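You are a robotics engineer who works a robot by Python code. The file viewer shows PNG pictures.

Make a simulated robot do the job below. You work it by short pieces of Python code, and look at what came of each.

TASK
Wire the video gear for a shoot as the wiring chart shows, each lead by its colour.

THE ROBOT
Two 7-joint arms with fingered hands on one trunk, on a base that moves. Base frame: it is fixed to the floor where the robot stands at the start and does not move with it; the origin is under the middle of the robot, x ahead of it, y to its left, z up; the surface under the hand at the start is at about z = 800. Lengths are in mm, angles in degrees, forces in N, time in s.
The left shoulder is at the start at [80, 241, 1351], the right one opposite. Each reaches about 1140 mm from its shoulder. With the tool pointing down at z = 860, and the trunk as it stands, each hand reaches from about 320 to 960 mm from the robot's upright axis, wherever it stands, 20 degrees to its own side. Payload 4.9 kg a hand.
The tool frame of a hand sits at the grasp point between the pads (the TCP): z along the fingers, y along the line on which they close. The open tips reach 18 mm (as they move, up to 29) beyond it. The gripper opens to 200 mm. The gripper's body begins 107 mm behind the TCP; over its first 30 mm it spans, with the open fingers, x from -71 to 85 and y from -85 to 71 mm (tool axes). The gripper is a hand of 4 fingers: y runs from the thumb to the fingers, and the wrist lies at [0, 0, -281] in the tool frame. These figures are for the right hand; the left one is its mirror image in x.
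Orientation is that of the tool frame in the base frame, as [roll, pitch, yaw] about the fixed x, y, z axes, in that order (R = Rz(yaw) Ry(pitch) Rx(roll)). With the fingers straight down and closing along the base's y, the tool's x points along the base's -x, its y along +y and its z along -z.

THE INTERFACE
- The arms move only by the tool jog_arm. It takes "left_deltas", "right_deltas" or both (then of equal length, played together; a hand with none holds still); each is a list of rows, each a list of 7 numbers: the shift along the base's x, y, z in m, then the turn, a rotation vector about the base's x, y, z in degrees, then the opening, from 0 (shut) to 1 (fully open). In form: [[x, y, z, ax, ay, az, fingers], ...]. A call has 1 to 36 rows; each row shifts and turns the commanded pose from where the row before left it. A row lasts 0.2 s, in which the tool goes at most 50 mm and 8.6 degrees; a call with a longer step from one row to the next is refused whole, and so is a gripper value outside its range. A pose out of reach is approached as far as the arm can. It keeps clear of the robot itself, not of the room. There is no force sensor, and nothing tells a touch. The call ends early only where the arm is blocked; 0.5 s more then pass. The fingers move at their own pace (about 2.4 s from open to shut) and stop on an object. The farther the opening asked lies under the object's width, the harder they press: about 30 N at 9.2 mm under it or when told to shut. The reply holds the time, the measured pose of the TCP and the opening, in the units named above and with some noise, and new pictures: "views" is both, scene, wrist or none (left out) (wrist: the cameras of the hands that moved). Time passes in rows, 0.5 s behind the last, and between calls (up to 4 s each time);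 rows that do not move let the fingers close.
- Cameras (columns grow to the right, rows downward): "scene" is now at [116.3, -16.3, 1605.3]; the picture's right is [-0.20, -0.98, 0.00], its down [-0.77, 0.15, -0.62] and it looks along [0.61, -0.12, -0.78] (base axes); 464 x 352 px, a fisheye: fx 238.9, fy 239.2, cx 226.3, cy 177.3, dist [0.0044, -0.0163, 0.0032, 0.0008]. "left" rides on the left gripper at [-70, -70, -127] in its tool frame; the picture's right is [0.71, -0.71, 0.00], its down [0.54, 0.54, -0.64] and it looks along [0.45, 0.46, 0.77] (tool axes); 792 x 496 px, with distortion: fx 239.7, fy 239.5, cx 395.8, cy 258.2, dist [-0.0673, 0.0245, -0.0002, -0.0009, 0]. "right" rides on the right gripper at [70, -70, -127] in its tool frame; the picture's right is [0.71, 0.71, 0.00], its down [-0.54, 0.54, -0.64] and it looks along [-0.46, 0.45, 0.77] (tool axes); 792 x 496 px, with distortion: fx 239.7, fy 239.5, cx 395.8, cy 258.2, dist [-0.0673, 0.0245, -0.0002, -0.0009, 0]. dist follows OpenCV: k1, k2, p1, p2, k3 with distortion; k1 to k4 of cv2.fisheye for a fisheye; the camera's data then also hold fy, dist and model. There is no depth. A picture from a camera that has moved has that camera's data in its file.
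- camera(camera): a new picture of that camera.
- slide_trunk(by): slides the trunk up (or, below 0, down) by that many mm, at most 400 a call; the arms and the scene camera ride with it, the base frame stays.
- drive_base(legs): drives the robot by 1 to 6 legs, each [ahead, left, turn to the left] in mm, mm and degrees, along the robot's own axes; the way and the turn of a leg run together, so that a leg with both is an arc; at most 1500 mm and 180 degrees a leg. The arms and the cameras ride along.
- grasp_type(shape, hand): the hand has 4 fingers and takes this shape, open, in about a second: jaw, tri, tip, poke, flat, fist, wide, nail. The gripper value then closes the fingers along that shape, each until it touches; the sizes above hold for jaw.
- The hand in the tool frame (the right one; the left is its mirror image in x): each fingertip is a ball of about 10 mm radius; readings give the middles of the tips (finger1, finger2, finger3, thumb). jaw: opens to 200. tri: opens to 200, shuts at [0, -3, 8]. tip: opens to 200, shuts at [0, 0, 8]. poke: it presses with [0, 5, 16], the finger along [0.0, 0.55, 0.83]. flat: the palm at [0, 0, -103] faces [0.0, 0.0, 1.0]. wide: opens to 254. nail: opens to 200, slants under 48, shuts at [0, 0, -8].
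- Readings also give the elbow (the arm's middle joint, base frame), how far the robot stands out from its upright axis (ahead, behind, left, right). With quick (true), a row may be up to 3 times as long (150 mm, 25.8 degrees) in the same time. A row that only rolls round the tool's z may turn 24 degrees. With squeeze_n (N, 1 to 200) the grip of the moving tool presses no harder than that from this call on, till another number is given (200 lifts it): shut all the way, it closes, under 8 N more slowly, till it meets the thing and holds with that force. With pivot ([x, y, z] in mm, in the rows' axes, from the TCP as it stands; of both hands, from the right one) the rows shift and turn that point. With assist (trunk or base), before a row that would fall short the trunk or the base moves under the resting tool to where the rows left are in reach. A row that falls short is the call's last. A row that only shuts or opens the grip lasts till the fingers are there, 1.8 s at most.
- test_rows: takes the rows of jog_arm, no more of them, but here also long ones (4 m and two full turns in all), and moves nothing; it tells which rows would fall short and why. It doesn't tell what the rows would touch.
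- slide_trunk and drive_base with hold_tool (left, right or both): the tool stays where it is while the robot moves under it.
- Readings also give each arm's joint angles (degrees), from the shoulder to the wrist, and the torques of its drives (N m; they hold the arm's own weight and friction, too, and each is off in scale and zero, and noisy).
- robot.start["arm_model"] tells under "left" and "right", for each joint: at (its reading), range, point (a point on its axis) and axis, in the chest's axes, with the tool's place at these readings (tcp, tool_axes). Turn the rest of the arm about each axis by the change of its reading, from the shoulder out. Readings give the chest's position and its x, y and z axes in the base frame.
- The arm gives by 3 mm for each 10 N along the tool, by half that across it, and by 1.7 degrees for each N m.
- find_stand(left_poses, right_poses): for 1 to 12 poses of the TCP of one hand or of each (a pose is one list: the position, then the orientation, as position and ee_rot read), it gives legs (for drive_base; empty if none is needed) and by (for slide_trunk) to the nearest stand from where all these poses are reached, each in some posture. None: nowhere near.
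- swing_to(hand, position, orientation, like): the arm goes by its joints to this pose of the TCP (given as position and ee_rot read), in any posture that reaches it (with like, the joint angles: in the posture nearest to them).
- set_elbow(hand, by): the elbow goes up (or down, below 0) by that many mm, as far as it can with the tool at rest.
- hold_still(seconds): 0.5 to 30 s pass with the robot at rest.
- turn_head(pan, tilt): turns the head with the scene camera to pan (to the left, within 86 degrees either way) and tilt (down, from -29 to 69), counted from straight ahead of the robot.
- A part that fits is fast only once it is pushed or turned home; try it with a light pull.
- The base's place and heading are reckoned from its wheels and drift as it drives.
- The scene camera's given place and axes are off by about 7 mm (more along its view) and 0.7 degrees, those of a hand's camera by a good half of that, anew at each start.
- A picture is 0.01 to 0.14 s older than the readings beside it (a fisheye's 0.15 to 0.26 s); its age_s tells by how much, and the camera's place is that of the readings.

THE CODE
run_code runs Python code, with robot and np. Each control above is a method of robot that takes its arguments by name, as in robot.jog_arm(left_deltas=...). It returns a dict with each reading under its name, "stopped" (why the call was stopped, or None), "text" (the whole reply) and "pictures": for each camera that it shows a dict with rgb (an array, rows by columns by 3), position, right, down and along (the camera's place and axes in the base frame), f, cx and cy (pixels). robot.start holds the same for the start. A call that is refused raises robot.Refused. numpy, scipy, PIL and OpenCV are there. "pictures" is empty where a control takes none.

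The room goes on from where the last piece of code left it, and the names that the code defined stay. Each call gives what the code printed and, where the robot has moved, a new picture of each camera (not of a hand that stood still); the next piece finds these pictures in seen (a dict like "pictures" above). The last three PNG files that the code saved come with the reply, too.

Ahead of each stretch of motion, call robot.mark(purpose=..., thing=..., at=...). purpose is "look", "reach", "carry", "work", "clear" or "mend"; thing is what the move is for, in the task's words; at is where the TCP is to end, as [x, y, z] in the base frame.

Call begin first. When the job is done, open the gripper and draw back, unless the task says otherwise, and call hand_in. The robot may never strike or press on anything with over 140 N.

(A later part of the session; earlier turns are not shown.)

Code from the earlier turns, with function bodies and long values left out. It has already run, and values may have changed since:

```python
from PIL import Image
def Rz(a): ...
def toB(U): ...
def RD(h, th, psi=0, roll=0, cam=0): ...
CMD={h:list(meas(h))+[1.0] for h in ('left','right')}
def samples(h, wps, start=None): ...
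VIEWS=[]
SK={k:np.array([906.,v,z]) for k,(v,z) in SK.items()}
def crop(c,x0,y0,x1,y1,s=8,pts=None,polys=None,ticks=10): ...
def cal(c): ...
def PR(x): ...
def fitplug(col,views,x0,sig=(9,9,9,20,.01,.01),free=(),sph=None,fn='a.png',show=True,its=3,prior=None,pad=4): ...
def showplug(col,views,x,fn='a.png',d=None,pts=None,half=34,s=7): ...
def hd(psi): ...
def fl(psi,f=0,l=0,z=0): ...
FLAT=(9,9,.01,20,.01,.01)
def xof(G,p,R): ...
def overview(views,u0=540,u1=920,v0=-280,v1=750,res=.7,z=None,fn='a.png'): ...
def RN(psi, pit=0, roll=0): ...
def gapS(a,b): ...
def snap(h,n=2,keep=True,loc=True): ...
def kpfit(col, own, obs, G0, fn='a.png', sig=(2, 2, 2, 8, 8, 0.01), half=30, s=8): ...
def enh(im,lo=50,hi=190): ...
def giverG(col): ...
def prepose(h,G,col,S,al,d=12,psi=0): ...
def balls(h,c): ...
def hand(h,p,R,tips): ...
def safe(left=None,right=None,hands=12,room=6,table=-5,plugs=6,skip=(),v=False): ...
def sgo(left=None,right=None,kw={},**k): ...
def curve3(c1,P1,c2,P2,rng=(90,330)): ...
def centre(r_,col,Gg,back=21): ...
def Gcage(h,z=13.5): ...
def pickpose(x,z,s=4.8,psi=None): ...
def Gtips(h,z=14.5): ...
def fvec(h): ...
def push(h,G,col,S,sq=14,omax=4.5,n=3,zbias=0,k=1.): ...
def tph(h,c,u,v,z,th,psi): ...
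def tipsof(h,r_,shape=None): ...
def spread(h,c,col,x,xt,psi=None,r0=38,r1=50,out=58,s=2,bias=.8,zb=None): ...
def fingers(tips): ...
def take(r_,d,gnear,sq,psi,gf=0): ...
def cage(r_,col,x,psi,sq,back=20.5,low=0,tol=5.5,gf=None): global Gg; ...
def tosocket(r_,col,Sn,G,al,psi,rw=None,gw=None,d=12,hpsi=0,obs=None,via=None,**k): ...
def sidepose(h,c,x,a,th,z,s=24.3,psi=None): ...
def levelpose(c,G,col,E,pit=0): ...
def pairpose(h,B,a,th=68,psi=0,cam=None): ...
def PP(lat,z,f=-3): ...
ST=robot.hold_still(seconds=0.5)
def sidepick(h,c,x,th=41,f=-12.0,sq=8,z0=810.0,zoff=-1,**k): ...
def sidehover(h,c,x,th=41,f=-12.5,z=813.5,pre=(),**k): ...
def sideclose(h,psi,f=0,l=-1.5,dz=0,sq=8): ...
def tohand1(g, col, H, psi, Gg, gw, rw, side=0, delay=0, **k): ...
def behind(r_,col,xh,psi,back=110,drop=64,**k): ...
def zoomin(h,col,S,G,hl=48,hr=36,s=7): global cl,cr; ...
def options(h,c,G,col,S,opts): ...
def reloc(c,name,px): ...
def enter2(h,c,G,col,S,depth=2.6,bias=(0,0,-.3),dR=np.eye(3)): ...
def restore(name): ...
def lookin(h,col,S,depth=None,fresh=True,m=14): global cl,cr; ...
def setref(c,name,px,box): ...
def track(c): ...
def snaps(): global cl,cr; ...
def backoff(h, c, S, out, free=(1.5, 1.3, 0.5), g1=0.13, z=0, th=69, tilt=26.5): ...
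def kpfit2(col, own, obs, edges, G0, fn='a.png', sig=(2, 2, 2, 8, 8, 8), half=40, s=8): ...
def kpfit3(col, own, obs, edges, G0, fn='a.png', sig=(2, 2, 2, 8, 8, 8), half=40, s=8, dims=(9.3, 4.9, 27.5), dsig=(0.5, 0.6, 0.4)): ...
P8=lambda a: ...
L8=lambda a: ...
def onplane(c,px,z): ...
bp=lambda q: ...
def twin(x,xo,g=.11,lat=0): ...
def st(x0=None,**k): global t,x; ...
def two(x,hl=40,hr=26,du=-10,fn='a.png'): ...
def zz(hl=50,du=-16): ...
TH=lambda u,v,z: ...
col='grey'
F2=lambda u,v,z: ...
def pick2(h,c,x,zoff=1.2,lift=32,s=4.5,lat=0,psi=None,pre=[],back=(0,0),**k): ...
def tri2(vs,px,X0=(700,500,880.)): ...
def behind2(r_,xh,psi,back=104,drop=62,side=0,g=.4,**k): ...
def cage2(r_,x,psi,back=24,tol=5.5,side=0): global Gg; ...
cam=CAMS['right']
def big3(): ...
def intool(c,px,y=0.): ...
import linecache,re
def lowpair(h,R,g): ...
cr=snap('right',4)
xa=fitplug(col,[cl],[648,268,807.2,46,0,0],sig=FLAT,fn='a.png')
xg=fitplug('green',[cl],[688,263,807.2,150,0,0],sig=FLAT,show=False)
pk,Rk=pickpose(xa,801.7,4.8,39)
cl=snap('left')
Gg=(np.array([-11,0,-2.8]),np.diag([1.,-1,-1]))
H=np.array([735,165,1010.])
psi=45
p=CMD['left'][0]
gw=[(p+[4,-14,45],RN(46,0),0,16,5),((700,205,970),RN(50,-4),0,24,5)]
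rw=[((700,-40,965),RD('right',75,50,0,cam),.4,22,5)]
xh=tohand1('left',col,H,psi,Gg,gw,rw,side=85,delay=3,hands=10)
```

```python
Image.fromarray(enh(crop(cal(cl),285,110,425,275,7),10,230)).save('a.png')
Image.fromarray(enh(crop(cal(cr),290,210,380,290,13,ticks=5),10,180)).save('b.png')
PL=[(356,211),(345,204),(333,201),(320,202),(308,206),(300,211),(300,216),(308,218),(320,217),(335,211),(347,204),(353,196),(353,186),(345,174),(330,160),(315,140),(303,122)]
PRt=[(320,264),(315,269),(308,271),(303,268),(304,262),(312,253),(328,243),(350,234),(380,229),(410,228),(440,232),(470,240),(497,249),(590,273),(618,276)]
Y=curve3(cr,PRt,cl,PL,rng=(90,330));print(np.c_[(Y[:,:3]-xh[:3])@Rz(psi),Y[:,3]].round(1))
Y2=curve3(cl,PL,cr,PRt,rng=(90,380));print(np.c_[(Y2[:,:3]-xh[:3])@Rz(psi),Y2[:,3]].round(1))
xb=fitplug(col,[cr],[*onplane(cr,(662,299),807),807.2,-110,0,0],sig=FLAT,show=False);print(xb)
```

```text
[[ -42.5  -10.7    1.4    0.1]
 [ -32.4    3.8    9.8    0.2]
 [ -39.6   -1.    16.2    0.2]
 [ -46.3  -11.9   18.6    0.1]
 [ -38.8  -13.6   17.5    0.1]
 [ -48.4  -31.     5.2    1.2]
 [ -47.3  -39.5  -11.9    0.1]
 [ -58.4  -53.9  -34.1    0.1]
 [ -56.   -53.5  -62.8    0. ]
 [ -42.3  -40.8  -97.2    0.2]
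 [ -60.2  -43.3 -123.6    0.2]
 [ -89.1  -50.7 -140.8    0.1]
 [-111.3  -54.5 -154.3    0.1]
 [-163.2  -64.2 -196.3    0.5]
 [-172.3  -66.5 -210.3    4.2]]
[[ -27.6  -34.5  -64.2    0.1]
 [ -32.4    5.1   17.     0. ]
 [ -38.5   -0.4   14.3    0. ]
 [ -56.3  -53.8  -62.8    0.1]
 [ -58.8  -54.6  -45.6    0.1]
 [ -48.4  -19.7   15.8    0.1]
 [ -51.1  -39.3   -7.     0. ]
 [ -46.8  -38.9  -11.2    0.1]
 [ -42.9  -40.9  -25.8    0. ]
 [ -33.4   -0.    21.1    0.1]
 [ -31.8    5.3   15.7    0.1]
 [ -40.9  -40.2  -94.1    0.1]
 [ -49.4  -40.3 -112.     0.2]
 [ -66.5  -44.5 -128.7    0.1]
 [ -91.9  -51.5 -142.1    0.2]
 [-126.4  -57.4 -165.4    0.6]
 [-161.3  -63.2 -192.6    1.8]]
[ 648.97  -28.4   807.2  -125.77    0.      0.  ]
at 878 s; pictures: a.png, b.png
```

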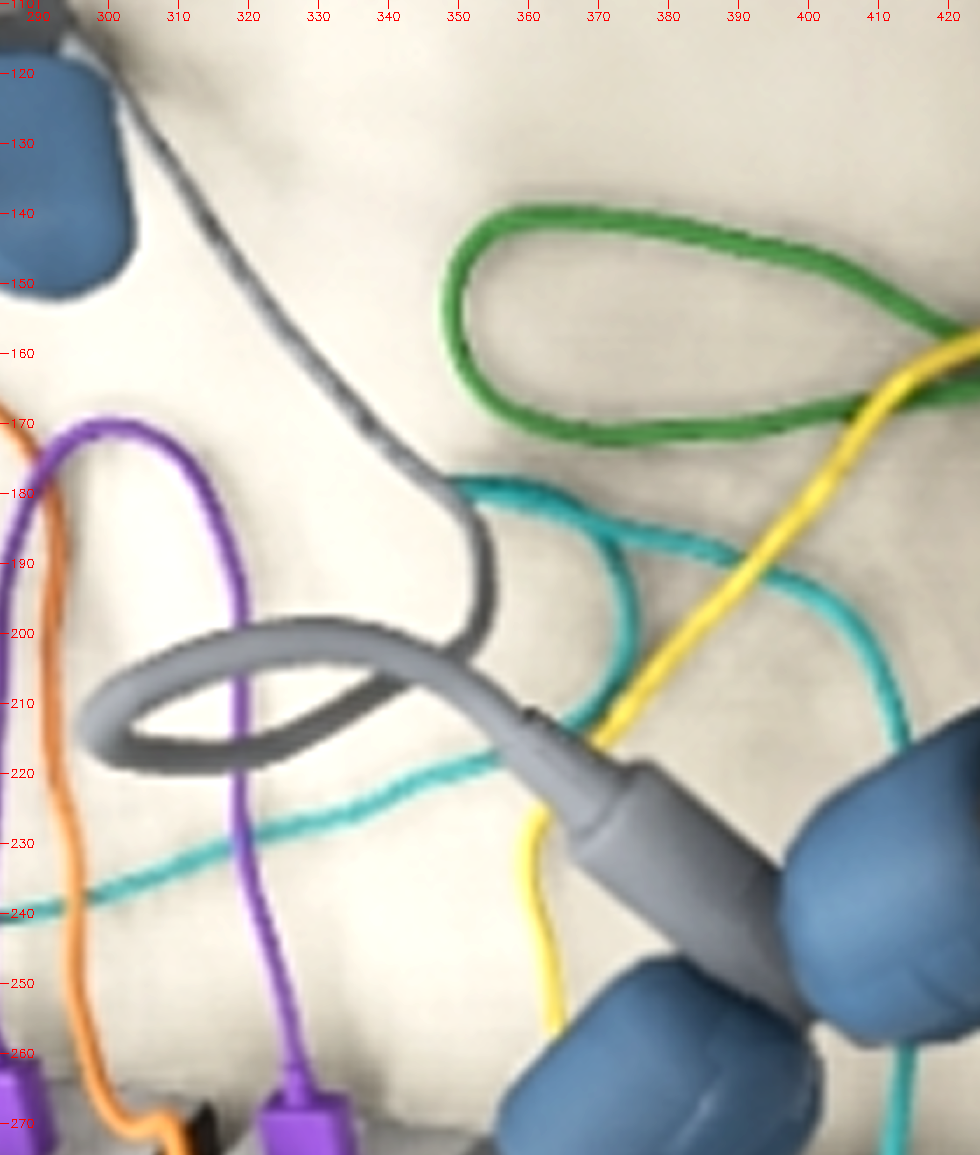

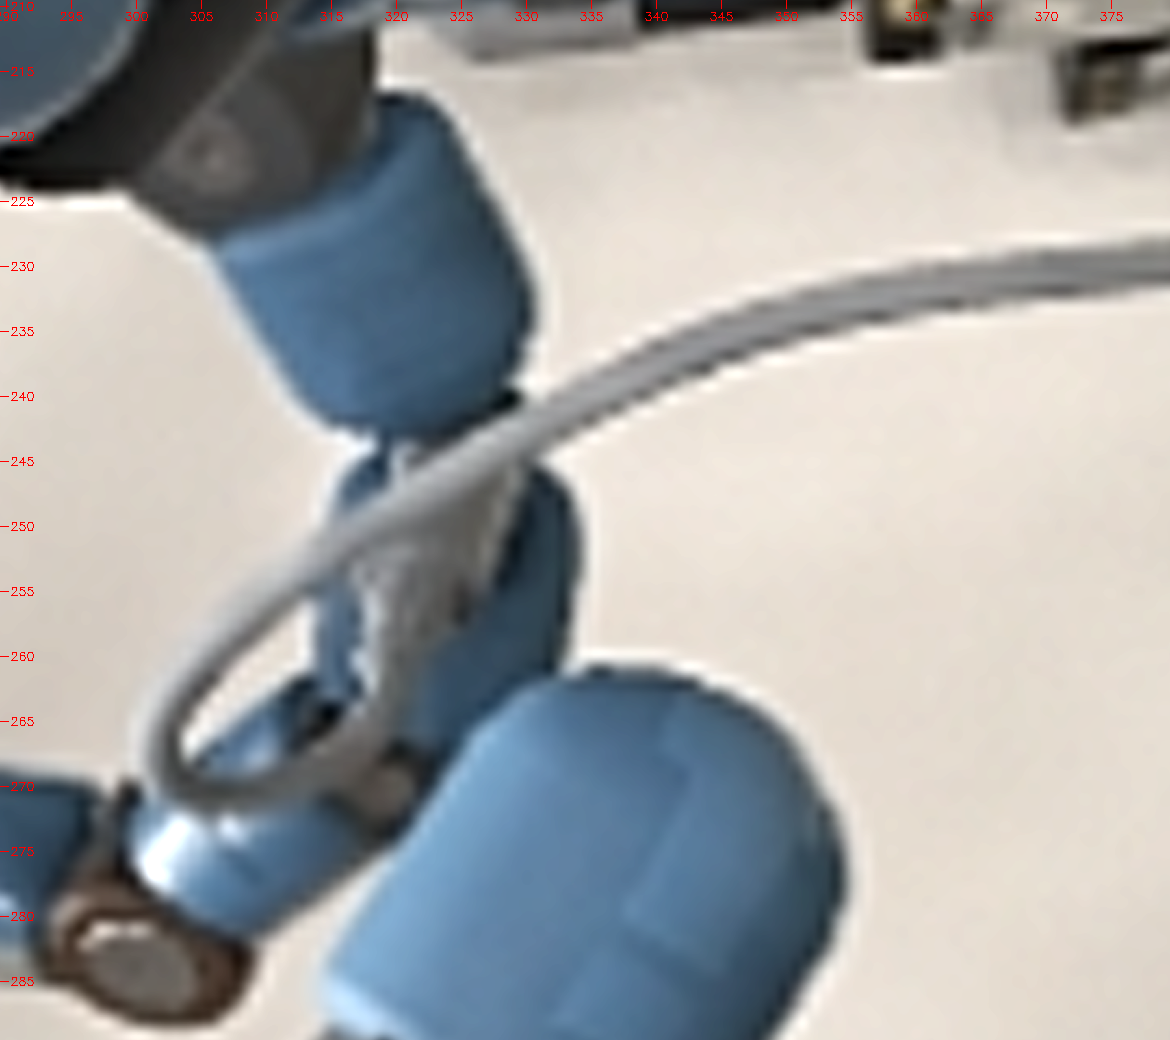

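```python
obs=[(cl,(-27.7,0,0),(370.3,224.3),.6),(cl,(-38.7,0,0),(358,213.7),.7),(cl,(0,0,0),(402,251.5),2.),(cr,(-27.7,0,0),(321,256.3),1.),(cr,(-38.7,0,0),(319.7,261.5),.8)]
x,Gg=kpfit(col,cl,obs,Gg,sig=(3,1.5,2,8,8,.01),half=30,s=10);print((x[:3]-xh[:3])@Rz(psi),(balls('left',cl)[[1,3]]-x[:3])@PR(x))
def dens(P,n=6): P=np.array(P,float);return np.concatenate([np.linspace(a,b,n,endpoint=False) for a,b in zip(P[:-1],P[1:])])
CORD=xh[:3]+dens([(-27,3,6),(-33,4,10),(-40,-1,15),(-46,-12,18),(-49,-22,14),(-50,-32,4),(-48,-39,-11),(-43,-41,-26),(-39,-41,-60),(-42,-41,-97),(-50,-40,-112),(-66,-44,-129),(-92,-51,-142),(-126,-57,-165),(-163,-64,-196)])@Rz(psi).T
def cordgap(h,w,cord):
    out=[];C_=np.c_[cord,np.full(len(cord),2.)]
    for p,R,g in samples(h,w):
        S_=hand(h,p,R,tipsof(h,10+100*g,'jaw'));tips=S_[[0,18,36,54]]
        out.append((int(gapS(tips,C_)[0]),int(gapS(S_,C_)[0]),int(gapS(S_,C_)[1])))
    return out
Rr=RD('right',90,psi,0,cam);pr=x[:3]+PR(x)[:,0]*(13.85-23)-8*Rr[:,2]
w=[(pr+fl(psi,-125,-45,-45),RD('right',77,psi,0,cam),.3,22),(pr+fl(psi,-100,0,-30),RD('right',81,psi,0,cam),.3,22),(pr+fl(psi,-62,7,2),Rr,.3,20,4.7),(pr+fl(psi,-32,6,3),Rr,.28,15),(pr+fl(psi,-14,2,1),Rr,.2,9),(pr,Rr,.155,7)]
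print(cordgap('right',w,CORD));safe(right=w,hands=-3)
```

```text
res [ 0.36  0.21 -0.34 -0.37 -0.01 -0.03  0.04 -0.36 -0.22 -0.03] plug [ 735.92  164.   1010.05   44.32  -11.91   -0.23] 
 in hand: centre [-11.13   0.18  -1.96] axis [99.79  0.78 -6.37] pin end [11.48  0.36 -3.4 ] | pin at [ 751.78  179.48 1005.38]
[-0.35 -0.18 -0.77] [[ 11.71 -11.62   5.83]
 [ 11.28  11.48   5.01]]
[(56, 56, 36), (62, 62, 36), (70, 70, 36), (63, 63, 54), (52, 52, 54), (43, 43, 54), (32, 32, 54), (22, 22, 54), (16, 16, 54), (8, 8, 54), (3, 3, 54), (4, 2, 3), (1, 0, 5), (6, -3, 5), (12, -5, 7), (10, -5, 8), (12, -8, 8), (14, -9, 9)]
{'b:hands': (5.8, 17, 57, 18)} 18 rows
at 878 s; pictures: scene, a.png
```

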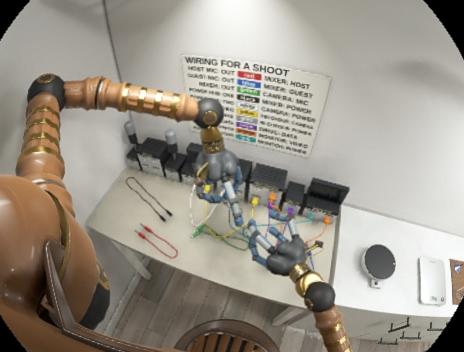

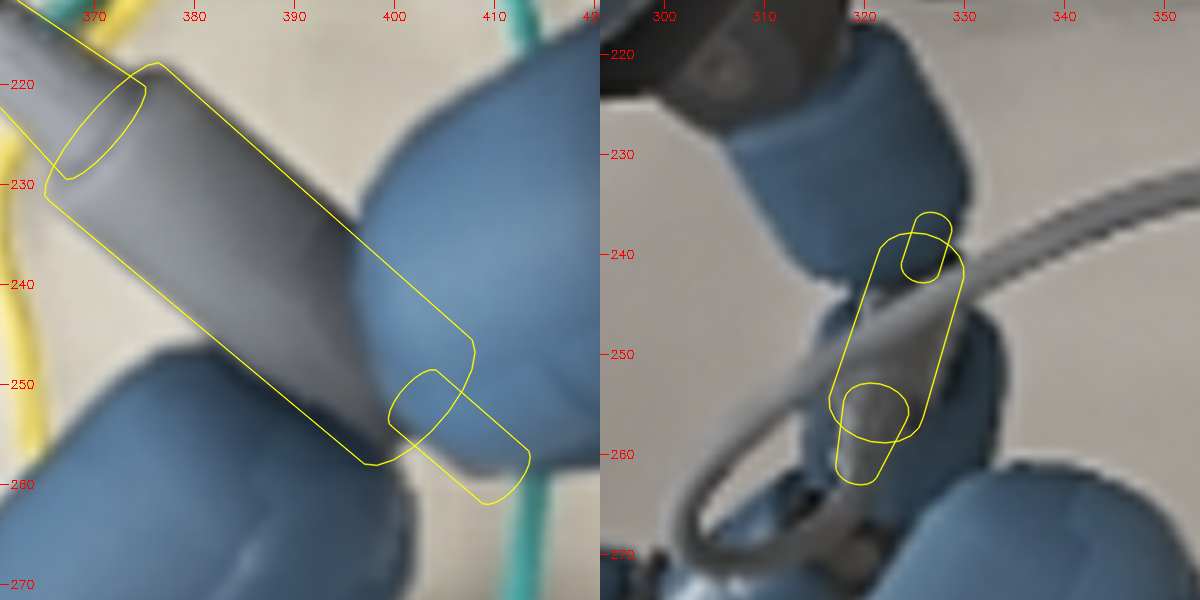

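```python
res_=[]
for sd in (4,7,10,13):
  for u_ in (2,5,8,11):
    for g_ in (.24,.28,.32):
        w=[(pr+fl(psi,-100,sd,-25),RD('right',82,psi,0,cam),g_,60),(pr+fl(psi,-62,sd,u_),Rr,g_,20,4.7),(pr+fl(psi,-30,sd,u_),Rr,g_,8),(pr+fl(psi,-14,sd*.35,u_*.35),Rr,.2,8),(pr,Rr,.155,7)]
        o_=np.array(cordgap('right',w,CORD));res_.append((o_[4:,0].min(),o_[4:,1].min(),sd,u_,g_))
res_.sort(reverse=True);print(res_[:10])
```

```text
[(np.int64(6), np.int64(-9), 7, 11, 0.28), (np.int64(6), np.int64(-9), 7, 11, 0.24), (np.int64(5), np.int64(-9), 13, 11, 0.32), (np.int64(5), np.int64(-9), 13, 11, 0.28), (np.int64(5), np.int64(-9), 13, 11, 0.24), (np.int64(5), np.int64(-9), 10, 11, 0.32), (np.int64(5), np.int64(-9), 10, 11, 0.28), (np.int64(5), np.int64(-9), 10, 11, 0.24), (np.int64(5), np.int64(-9), 7, 11, 0.32), (np.int64(5), np.int64(-9), 4, 11, 0.24)]
at 878 s; pictures: none, as the robot has not moved
```

```python
sd,u_,g_=8,11,.27;o_=-cr['off']*[.5,.5,.5]-Rr[:,2]*1.0-[0,0,.6];pc=pr+o_
w=[(pc+fl(psi,-122,-40,-48),RD('right',77,psi,0,cam),g_,24),(pc+fl(psi,-102,sd-2,-25),RD('right',82,psi,0,cam),g_,22),(pc+fl(psi,-62,sd,u_-2),Rr,g_,18,4.7),(pc+fl(psi,-30,sd,u_),Rr,g_,9),(pc+fl(psi,-14,sd*.35,u_*.35),Rr,.2,7),(pc,Rr,.155,6)]
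print(cordgap('right',w,CORD))
robot.mark(purpose='reach',thing='grey plug, from the other hand',at=toB(pc).tolist())
sgo(right=w,hands=-3,kw=dict(quiet=True));d=centre('right',col,Gg,23);print(ST['left_finger_gap'])
```

```text
[(59, 59, 36), (71, 71, 36), (62, 62, 54), (54, 54, 54), (48, 48, 54), (36, 36, 54), (25, 25, 54), (20, 20, 0), (14, 14, 0), (10, 10, 0), (8, 6, 2), (9, 2, 4), (4, 0, 5), (7, -2, 5), (11, -4, 7), (10, -5, 7), (11, -7, 8), (12, -9, 8)]
{'b:hands': (2.3, 5, 0, 54)} 18 rows
left off [ 1.14 -0.37  0.93] [-0.55  0.21 -0.17] 5 sockets
right off [0.86 1.94 0.31] [-0.17  0.11 -0.19] 3 sockets
ring error [-0.21 -0.29  0.15] [[25.4, 0.3, 8.4], [-0.3, 24.9, 7.9], [-24.9, 0.8, 8.0], [-0.6, -25.1, 8.1]]
3.5
at 883 s; pictures: scene, right, a.png
```

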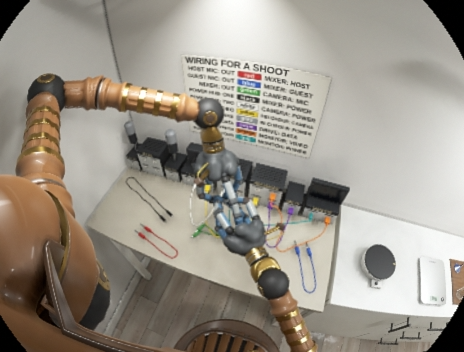

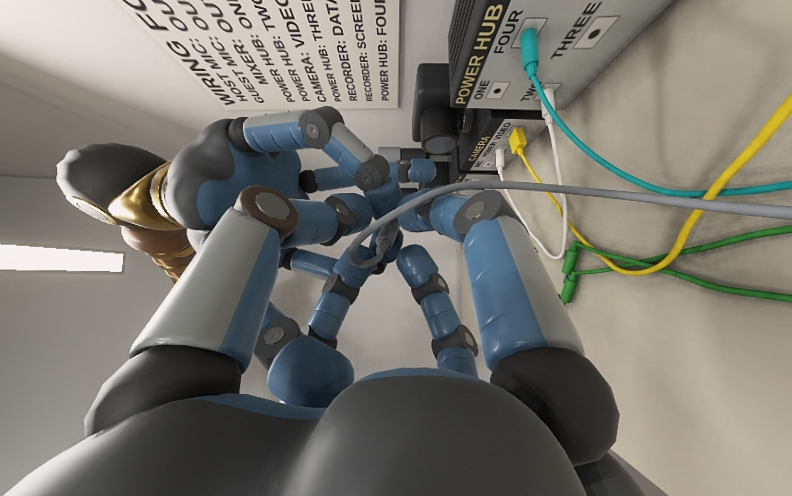

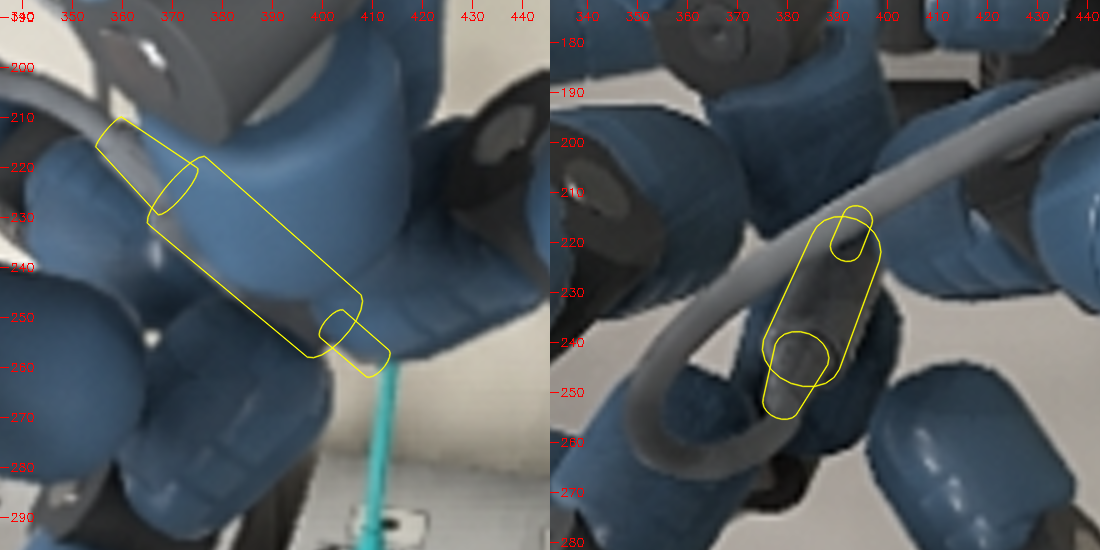

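```python
t=take('right',d,.12,10,psi,0);C=snaps();Gc=Gtips('right',20)
showplug(col,[cl,cr],xof(Gg,*cl['tcp']),half=45,s=6)
ks=sorted([k for k in linecache.cache if re.fullmatch(r'code\d+',k)],key=lambda k:int(k[4:]))
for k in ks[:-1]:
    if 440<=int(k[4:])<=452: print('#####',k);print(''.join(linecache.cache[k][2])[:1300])
```

```text
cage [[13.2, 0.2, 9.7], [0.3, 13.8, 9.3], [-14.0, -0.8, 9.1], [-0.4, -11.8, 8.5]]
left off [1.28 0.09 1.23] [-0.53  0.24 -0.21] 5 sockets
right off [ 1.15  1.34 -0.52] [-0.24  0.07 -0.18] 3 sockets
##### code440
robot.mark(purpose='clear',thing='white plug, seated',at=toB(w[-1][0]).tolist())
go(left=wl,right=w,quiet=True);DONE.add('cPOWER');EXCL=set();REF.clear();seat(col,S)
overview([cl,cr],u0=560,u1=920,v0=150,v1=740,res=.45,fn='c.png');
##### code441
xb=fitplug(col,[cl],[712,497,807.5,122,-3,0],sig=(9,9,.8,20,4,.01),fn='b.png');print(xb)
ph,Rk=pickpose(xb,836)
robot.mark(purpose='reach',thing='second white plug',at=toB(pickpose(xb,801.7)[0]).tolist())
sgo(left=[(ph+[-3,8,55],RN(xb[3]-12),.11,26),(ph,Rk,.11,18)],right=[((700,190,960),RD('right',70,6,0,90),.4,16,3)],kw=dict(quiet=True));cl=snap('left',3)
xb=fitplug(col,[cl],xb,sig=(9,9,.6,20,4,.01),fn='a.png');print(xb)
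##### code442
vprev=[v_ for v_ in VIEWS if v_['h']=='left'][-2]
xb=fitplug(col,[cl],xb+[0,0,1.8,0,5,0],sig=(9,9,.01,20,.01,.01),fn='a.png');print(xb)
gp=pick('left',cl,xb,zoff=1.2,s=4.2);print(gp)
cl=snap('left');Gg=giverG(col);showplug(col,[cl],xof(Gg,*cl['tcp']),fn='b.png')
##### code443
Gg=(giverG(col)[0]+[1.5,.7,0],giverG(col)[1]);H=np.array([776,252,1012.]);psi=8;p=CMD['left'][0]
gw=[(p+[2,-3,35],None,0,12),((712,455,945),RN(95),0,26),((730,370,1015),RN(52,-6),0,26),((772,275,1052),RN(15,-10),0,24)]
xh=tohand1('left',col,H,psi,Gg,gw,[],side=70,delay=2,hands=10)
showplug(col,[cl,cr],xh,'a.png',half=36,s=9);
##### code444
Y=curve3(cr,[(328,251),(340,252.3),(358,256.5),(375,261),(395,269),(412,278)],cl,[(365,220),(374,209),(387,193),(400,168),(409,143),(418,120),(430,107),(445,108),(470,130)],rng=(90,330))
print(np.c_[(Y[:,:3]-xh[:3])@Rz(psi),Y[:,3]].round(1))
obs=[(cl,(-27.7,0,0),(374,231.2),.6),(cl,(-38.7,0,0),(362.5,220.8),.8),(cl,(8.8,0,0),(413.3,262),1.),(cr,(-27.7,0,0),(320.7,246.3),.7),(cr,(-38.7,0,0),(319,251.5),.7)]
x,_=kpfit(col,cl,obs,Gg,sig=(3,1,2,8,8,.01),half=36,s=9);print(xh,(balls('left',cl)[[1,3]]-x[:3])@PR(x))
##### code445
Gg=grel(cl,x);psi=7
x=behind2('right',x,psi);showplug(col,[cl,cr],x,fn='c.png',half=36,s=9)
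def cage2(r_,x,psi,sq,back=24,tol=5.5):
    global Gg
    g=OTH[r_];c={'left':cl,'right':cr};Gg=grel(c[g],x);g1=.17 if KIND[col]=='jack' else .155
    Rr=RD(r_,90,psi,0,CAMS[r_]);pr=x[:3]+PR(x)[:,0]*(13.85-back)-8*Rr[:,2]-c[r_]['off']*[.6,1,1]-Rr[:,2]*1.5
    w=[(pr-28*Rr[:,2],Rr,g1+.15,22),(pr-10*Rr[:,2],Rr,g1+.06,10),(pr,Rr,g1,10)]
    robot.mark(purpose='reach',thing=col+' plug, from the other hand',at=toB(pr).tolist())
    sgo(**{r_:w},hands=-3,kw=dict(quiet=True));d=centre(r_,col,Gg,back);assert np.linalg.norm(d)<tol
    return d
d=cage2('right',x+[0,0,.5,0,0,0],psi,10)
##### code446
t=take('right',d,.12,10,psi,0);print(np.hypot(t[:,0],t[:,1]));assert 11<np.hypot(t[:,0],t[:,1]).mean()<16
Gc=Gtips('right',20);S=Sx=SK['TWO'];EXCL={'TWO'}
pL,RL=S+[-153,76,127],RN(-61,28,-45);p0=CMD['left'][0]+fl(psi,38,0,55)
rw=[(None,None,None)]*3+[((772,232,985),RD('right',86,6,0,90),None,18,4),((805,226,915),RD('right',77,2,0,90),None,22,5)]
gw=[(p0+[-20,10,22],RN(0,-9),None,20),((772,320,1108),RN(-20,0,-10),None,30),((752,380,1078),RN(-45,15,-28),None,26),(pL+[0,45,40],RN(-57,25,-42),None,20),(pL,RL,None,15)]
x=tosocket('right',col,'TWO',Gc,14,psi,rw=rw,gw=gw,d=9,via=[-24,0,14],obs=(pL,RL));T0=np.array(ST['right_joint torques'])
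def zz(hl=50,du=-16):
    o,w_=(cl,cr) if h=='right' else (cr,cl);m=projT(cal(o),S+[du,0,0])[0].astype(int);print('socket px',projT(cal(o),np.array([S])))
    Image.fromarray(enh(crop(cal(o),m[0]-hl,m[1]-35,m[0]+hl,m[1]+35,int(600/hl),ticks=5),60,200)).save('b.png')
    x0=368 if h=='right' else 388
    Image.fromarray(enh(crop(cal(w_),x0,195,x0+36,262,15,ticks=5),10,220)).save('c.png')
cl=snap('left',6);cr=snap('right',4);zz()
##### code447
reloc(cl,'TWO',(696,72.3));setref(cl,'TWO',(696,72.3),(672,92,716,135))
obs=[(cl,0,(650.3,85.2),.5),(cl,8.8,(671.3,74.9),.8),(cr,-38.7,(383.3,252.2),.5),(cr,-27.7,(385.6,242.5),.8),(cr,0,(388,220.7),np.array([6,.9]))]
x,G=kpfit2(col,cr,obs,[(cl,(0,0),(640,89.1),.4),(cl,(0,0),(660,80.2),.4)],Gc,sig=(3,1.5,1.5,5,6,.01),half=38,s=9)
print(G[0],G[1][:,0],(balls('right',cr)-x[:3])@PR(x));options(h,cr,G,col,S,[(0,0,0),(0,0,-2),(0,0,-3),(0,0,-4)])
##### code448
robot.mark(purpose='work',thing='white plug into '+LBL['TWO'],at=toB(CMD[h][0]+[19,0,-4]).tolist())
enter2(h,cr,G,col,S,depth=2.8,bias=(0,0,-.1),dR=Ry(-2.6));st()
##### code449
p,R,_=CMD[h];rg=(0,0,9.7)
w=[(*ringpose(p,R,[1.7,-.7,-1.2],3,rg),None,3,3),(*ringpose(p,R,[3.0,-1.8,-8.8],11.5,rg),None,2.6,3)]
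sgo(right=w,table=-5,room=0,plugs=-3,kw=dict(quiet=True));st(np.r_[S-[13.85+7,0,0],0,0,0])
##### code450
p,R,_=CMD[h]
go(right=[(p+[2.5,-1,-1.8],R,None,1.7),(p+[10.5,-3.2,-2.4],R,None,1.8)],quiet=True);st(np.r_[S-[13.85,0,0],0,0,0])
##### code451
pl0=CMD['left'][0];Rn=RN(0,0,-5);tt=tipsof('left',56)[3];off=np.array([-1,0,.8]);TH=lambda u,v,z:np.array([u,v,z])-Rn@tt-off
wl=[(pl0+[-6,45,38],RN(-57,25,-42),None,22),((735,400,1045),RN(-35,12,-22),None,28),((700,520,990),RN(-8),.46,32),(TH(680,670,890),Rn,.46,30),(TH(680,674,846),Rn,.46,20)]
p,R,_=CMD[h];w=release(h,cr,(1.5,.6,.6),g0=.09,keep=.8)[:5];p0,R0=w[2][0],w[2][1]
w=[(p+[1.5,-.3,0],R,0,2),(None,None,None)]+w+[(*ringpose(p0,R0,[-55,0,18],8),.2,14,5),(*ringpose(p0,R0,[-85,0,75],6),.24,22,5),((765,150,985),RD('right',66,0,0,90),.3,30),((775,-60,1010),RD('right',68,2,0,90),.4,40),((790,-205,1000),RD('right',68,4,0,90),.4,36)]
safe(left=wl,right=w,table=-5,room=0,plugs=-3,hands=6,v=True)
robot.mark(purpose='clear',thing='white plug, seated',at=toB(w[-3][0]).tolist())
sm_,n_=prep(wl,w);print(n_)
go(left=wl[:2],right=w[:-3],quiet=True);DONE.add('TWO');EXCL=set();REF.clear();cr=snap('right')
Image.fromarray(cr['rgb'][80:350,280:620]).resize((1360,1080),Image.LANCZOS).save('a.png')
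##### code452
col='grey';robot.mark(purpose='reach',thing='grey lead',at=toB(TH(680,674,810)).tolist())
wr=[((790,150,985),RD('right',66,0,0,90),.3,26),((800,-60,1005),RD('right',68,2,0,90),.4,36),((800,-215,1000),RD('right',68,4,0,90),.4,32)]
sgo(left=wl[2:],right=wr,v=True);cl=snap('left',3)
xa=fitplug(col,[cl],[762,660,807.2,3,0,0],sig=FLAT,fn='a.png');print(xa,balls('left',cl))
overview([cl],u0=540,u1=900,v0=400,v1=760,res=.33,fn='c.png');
at 885 s; pictures: scene, right, a.png
```

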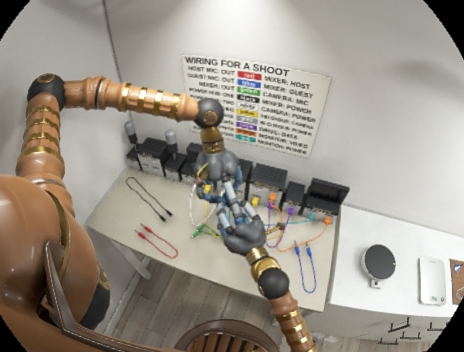

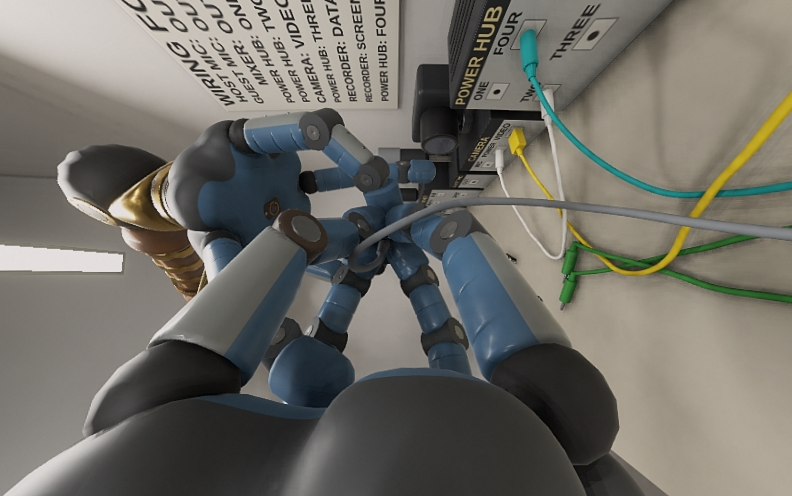

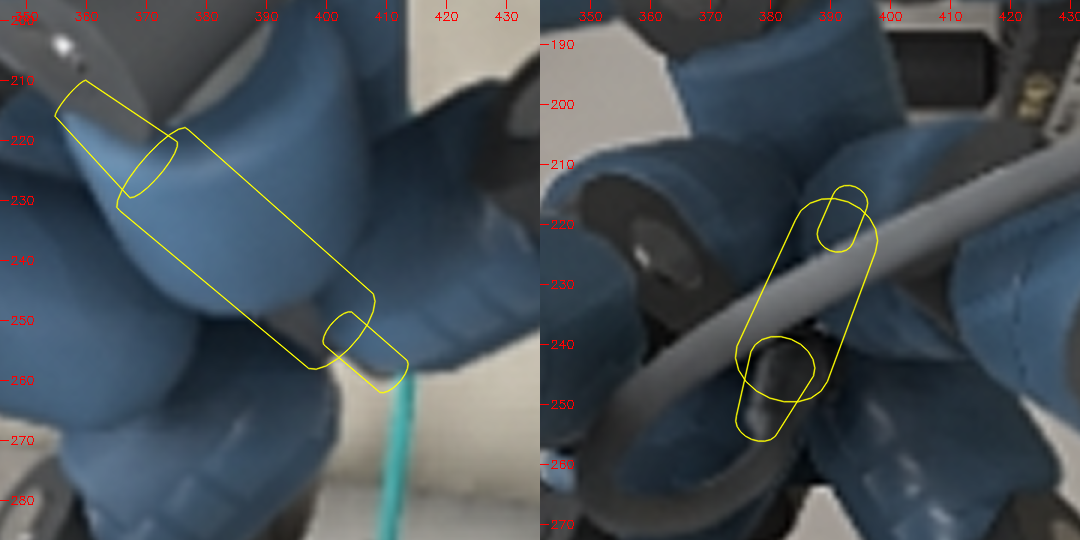

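```python
vl=[v_ for v_ in VIEWS if v_['h']=='left'][-3];print(vl['tcp'][0])
TE=curve3(cr,[(533,78),(541,97),(555,118),(575,142),(600,163),(625,178),(650,188),(675,193),(700,194),(740,191),(785,186)],vl,[(410,298),(412,280),(413,260),(414,235),(413,215),(408,201),(400,193),(388,187),(375,183),(362,179),(352,179)],rng=(90,380));print(TE.round(1))
S=Sx=SK['THREE'];print(S)
pe,Re_=prepose('right',Gc,col,S,14,9,0);print(pe)
tt=tipsof('right',13,'jaw');S_=hand('right',pe,Re_,tt);print((S_[[0,5,11,17,18,23,29,35,36,41,47,53,54,59,65,71]]).round());print(gapS(S_,np.c_[dens(TE[:,:3]),np.full(60,2.)]))
overview([vl,cr],u0=680,u1=920,v0=0,v1=330,res=.3,fn='a.png');
```

```text
[ 743.03  171.3  1005.18]
[[866.4 168.1 890.8   0.1]
 [849.8 168.6 885.    0.2]
 [830.4 167.1 875.8   0.3]
 [809.4 165.7 862.1   0.3]
 [790.6 162.4 846.2   0.1]
 [776.9 158.  832.    0.1]
 [766.5 151.3 821.3   0.1]
 [759.4 142.5 815.    0.1]
 [755.7 134.9 809.5   0.1]
 [752.6 123.6 804.1   0.1]
 [750.7 114.1 799.5   0.1]]
[904.25 166.96 839.19]
[853.97 165.97 849.92]
[[860. 157. 839.  10.]
 [843. 143. 829.  12.]
 [807. 125. 819.  12.]
 [742. 126. 836.  13.]
 [860. 175. 839.  10.]
 [843. 189. 829.  12.]
 [807. 207. 819.  12.]
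 [742. 206. 836.  13.]
 [864. 175. 857.  10.]
 [854. 189. 874.  12.]
 [827. 207. 899.  12.]
 [762. 206. 914.  13.]
 [864. 157. 857.  10.]
 [854. 143. 874.  12.]
 [827. 125. 899.  12.]
 [762. 126. 914.  13.]]
(np.float64(9.0), 15, 43)
at 885 s; pictures: a.png
```

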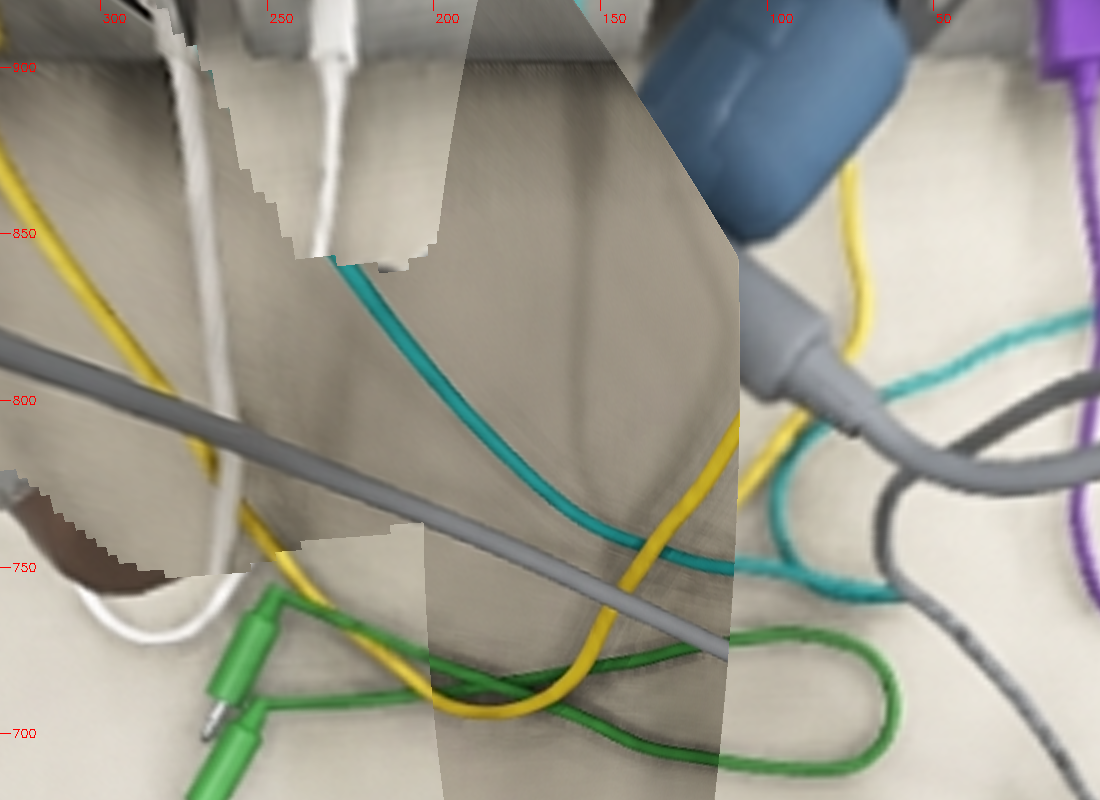

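```python
EXCL={'THREE'};h='right'
pL,RL=S+[-153,76,127],RN(-61,28,-45);p0=CMD['left'][0]+fl(psi,38,0,55)
rw=[(None,None,None)]*5+[((745,180,1000),RD('right',88,30,0,90),None,18,5),((778,208,965),RD('right',83,10,0,90),None,18,5),((806,212,905),RD('right',77,0,0,90),None,20,5),((824,200,874),RD('right',75,-2,0,90),None,14,5)]
gw=[(p0+[-6,14,24],RN(32,-9),None,20),((772,262,1108),RN(-18,0,-10),None,30),((752,320,1078),RN(-45,15,-28),None,26),(pL+[0,45,40],RN(-57,25,-42),None,20),(pL,RL,None,15)]
x=tosocket('right',col,'THREE',Gc,14,psi,rw=rw,gw=gw,d=9,via=[-17,11,10],obs=(pL,RL));T0=np.array(ST['right_joint torques'])
cl=snap('left',6);cr=snap('right',4);zz()
```

```text
cage [[13.2, 0.2, 9.7], [0.4, 15.0, 8.8], [-13.8, 0.3, 8.0], [-0.4, -11.3, 9.8]]
{'r:table': (3.1, 24, 30), 'r:plugs': (17.0, 23, 58)} 25 rows
left pos [751.55 241.89 967.3 ] err [ 0.3  -1.07  1.11] rot [ 0.18  0.3  -0.39] gap 39.7 q [  67.    69.4  -95.7   94.4  119.7  -92.9 -133.9] el [ 501.7   583.22 1188.9 ]
right pos [853.31 168.65 850.9 ] err [-0.67  2.68  0.98] rot [-0.41  0.08 -0.22] gap 3.1 q [-21.7  10.2 -41.3  88.9 -65.  -66.  -58.9] el [ 388.19 -199.58  917.7 ]
left off [-0.71 -1.23  0.63] [ 0.2   0.27 -0.33] 1 sockets
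right off [0.03 2.44 0.12] [-0.33  0.06 -0.28] 2 sockets
plug [873.31 169.27 844.76  -0.36 -14.06  -0.34] pin-socket [-8.97  2.17  0.07]
[[12.0, -0.3, 9.1], [-1.2, 14.7, 8.1], [-13.8, 0.3, 8.0], [-0.1, -11.1, 8.2]] [0.26, 25.88, 2.97, 15.46, -2.5, 0.29, -0.42]
left off [-0.71 -1.23  0.63] [ 0.2   0.27 -0.33] 1 sockets
right off [0.03 2.43 0.13] [-0.33  0.06 -0.28] 2 sockets
socket px [[701.17  68.8 ]]
at 892 s; pictures: scene, right, left, a.png, b.png, c.png
```

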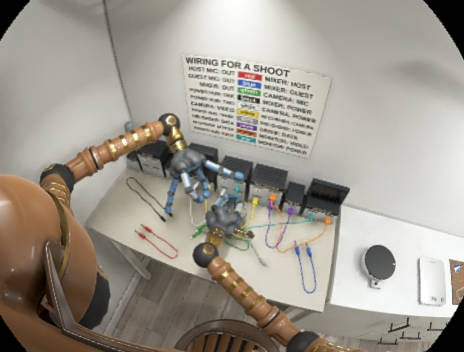

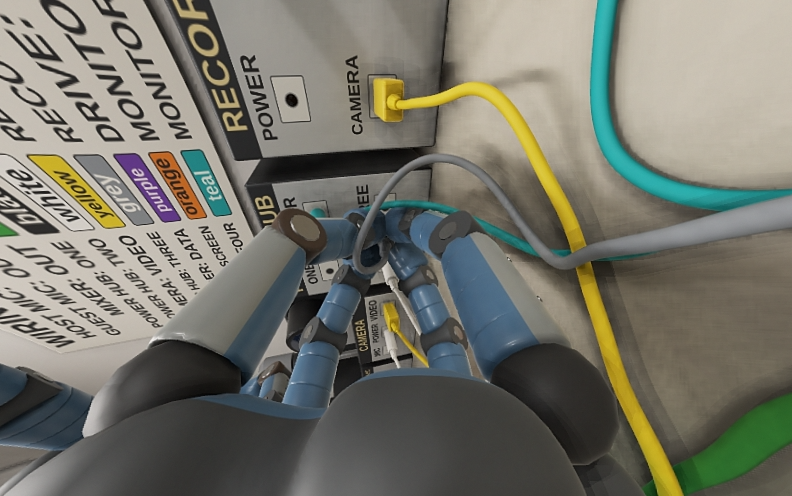

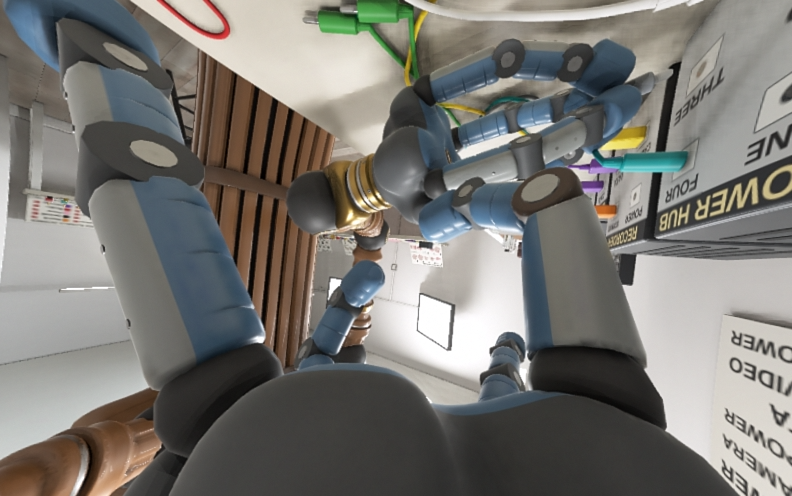

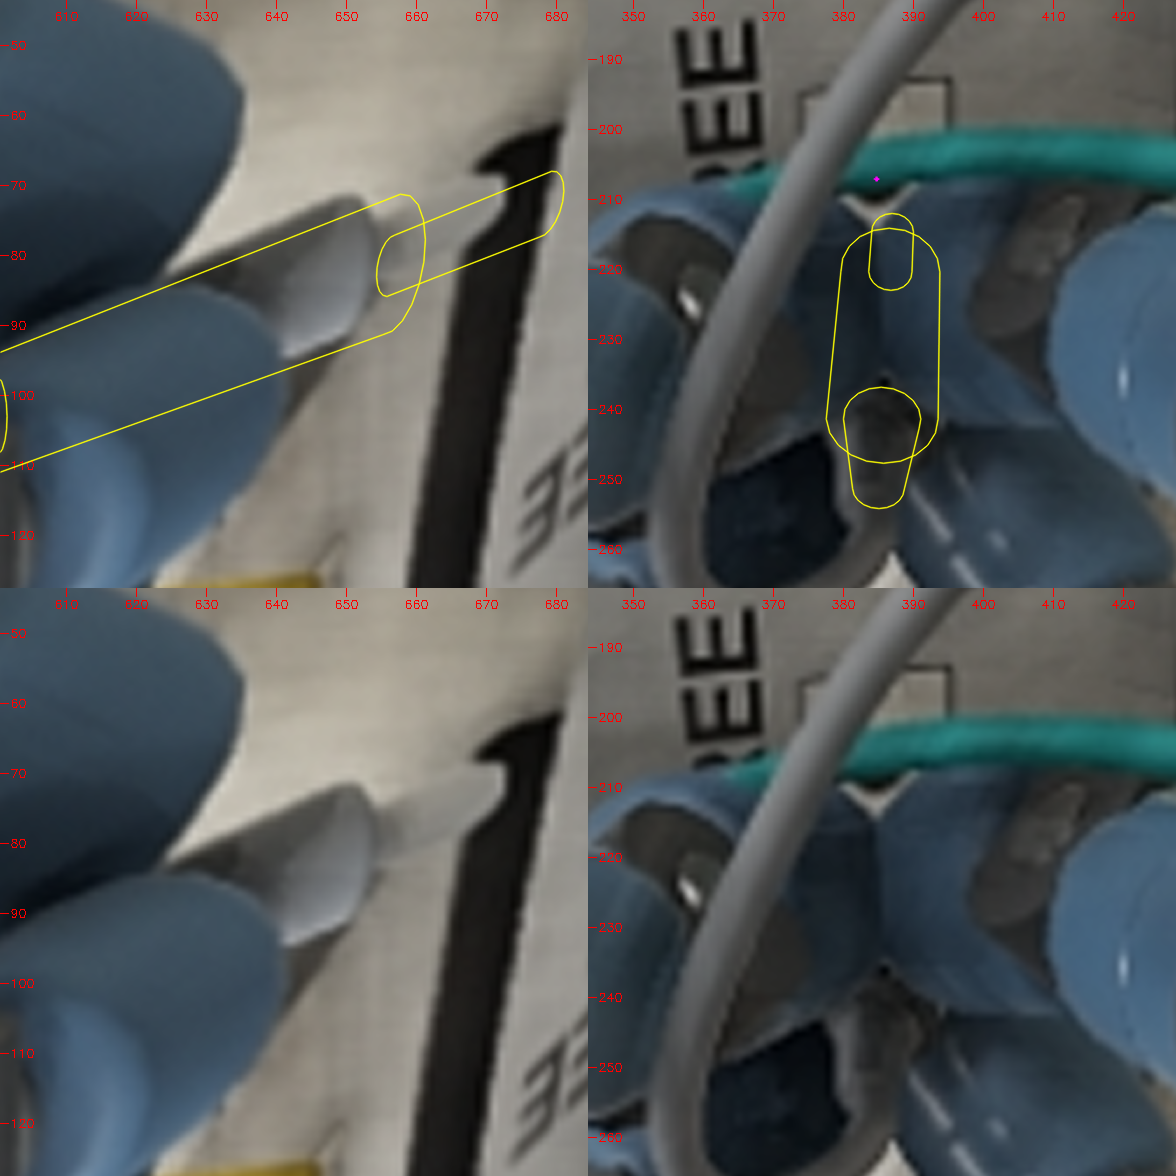

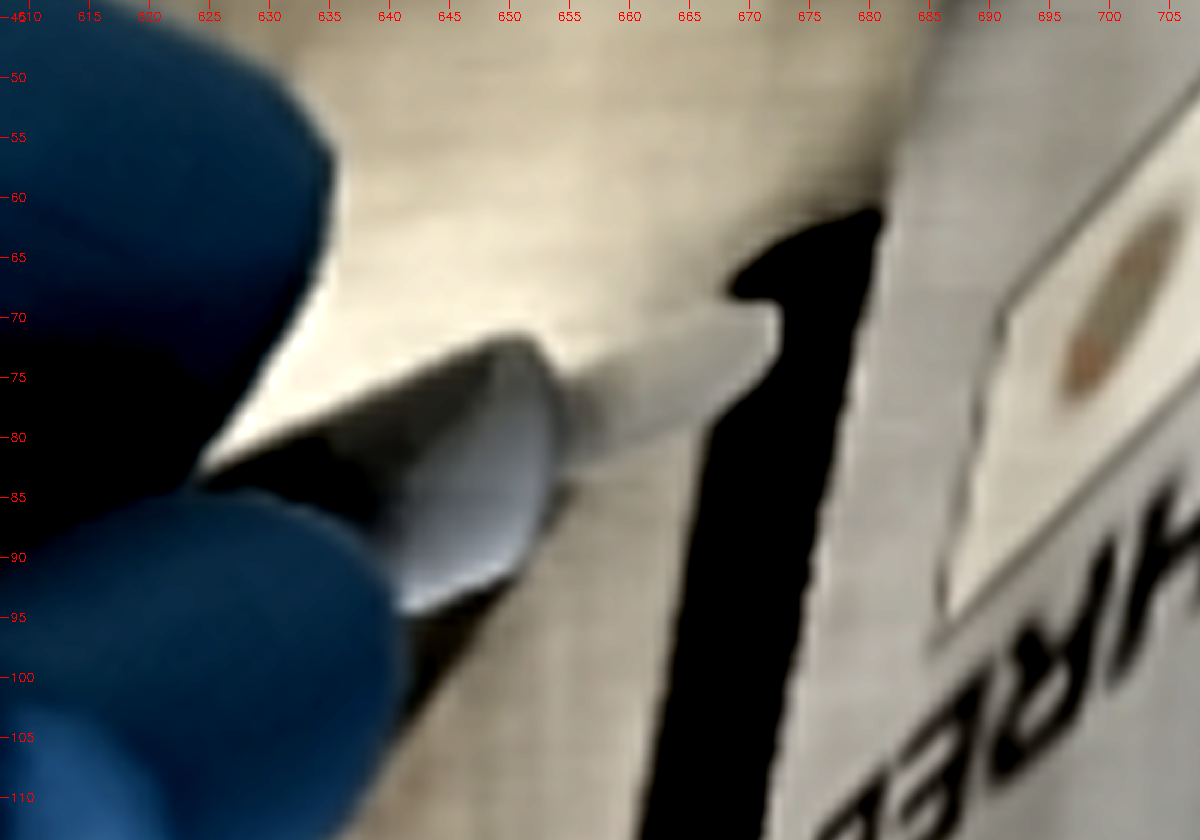

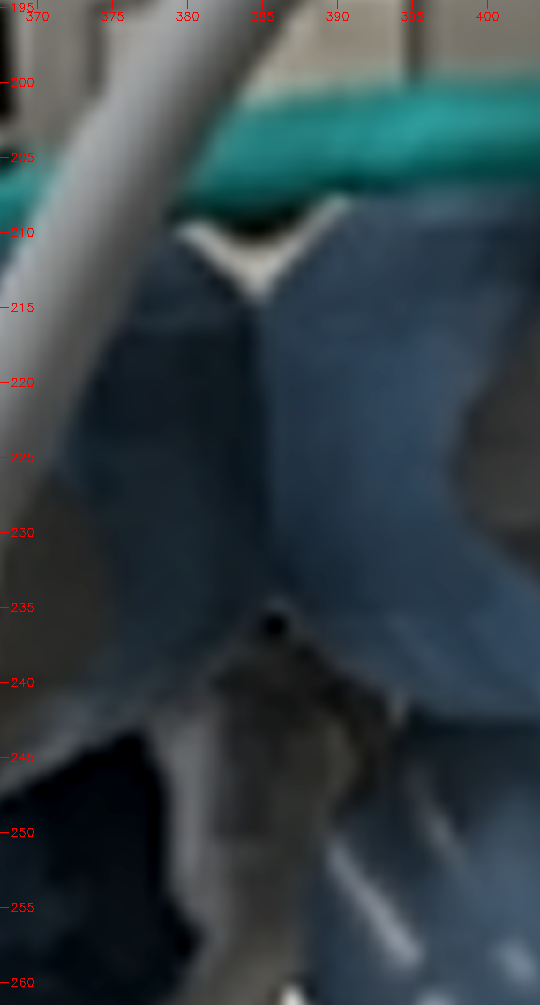

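```python
reloc(cl,'THREE',(701,69.2));setref(cl,'THREE',(701,69.2),(676,86,720,130))
obs=[(cl,0,(650.2,81.3),.5),(cl,8.8,(671,71.9),.8),(cr,-38.7,(384.3,253.5),np.array([.5,1.])),(cr,-27.7,(385.5,243.3),.8)]
x,G=kpfit2(col,cr,obs,[(cl,(0,0),(640.5,85.5),.4),(cl,(0,0),(660,76.8),.4)],Gc,sig=(3,1.5,1.5,5,6,.01),half=38,s=9)
print(G[0],G[1][:,0],(balls('right',cr)-x[:3])@PR(x)); options(h,cr,G,col,S,[(0,0,0),(0,0,-2),(0,0,-3),(0,0,-4)])
```

```text
off [-0.83 -0.82  0.69]
res [-0.2 -0.1  0.3 -0.  -0.3 -0.1  0.3  0.  -0.5  0.6] 
plug [870.7  169.27 844.3    0.01 -17.57  -0.34] pin-socket [-11.97   2.31  -1.72] +- [0.31 1.32 0.79]
[ 0.37  1.77 17.58] [0.04 0.05 1.  ] [[ -8.11  -9.62  -7.29]
 [ -8.9   10.33  -8.58]
 [-10.18   9.03  10.47]
 [ -9.99  -8.72   8.82]]
(0, 0, 0) table 6.1 30 [879.66 167.07 846.05   0.39 -17.51   0.01]
(0, 0, -2) table 3.1 30 [879.44 167.07 845.29   0.39 -15.51  -0.01]
(0, 0, -3) table 1.6 30 [879.33 167.07 844.91   0.38 -14.51  -0.02]
(0, 0, -4) table 0.2 30 [879.24 167.07 844.52   0.38 -13.51  -0.02]
at 892 s; pictures: a.png
```

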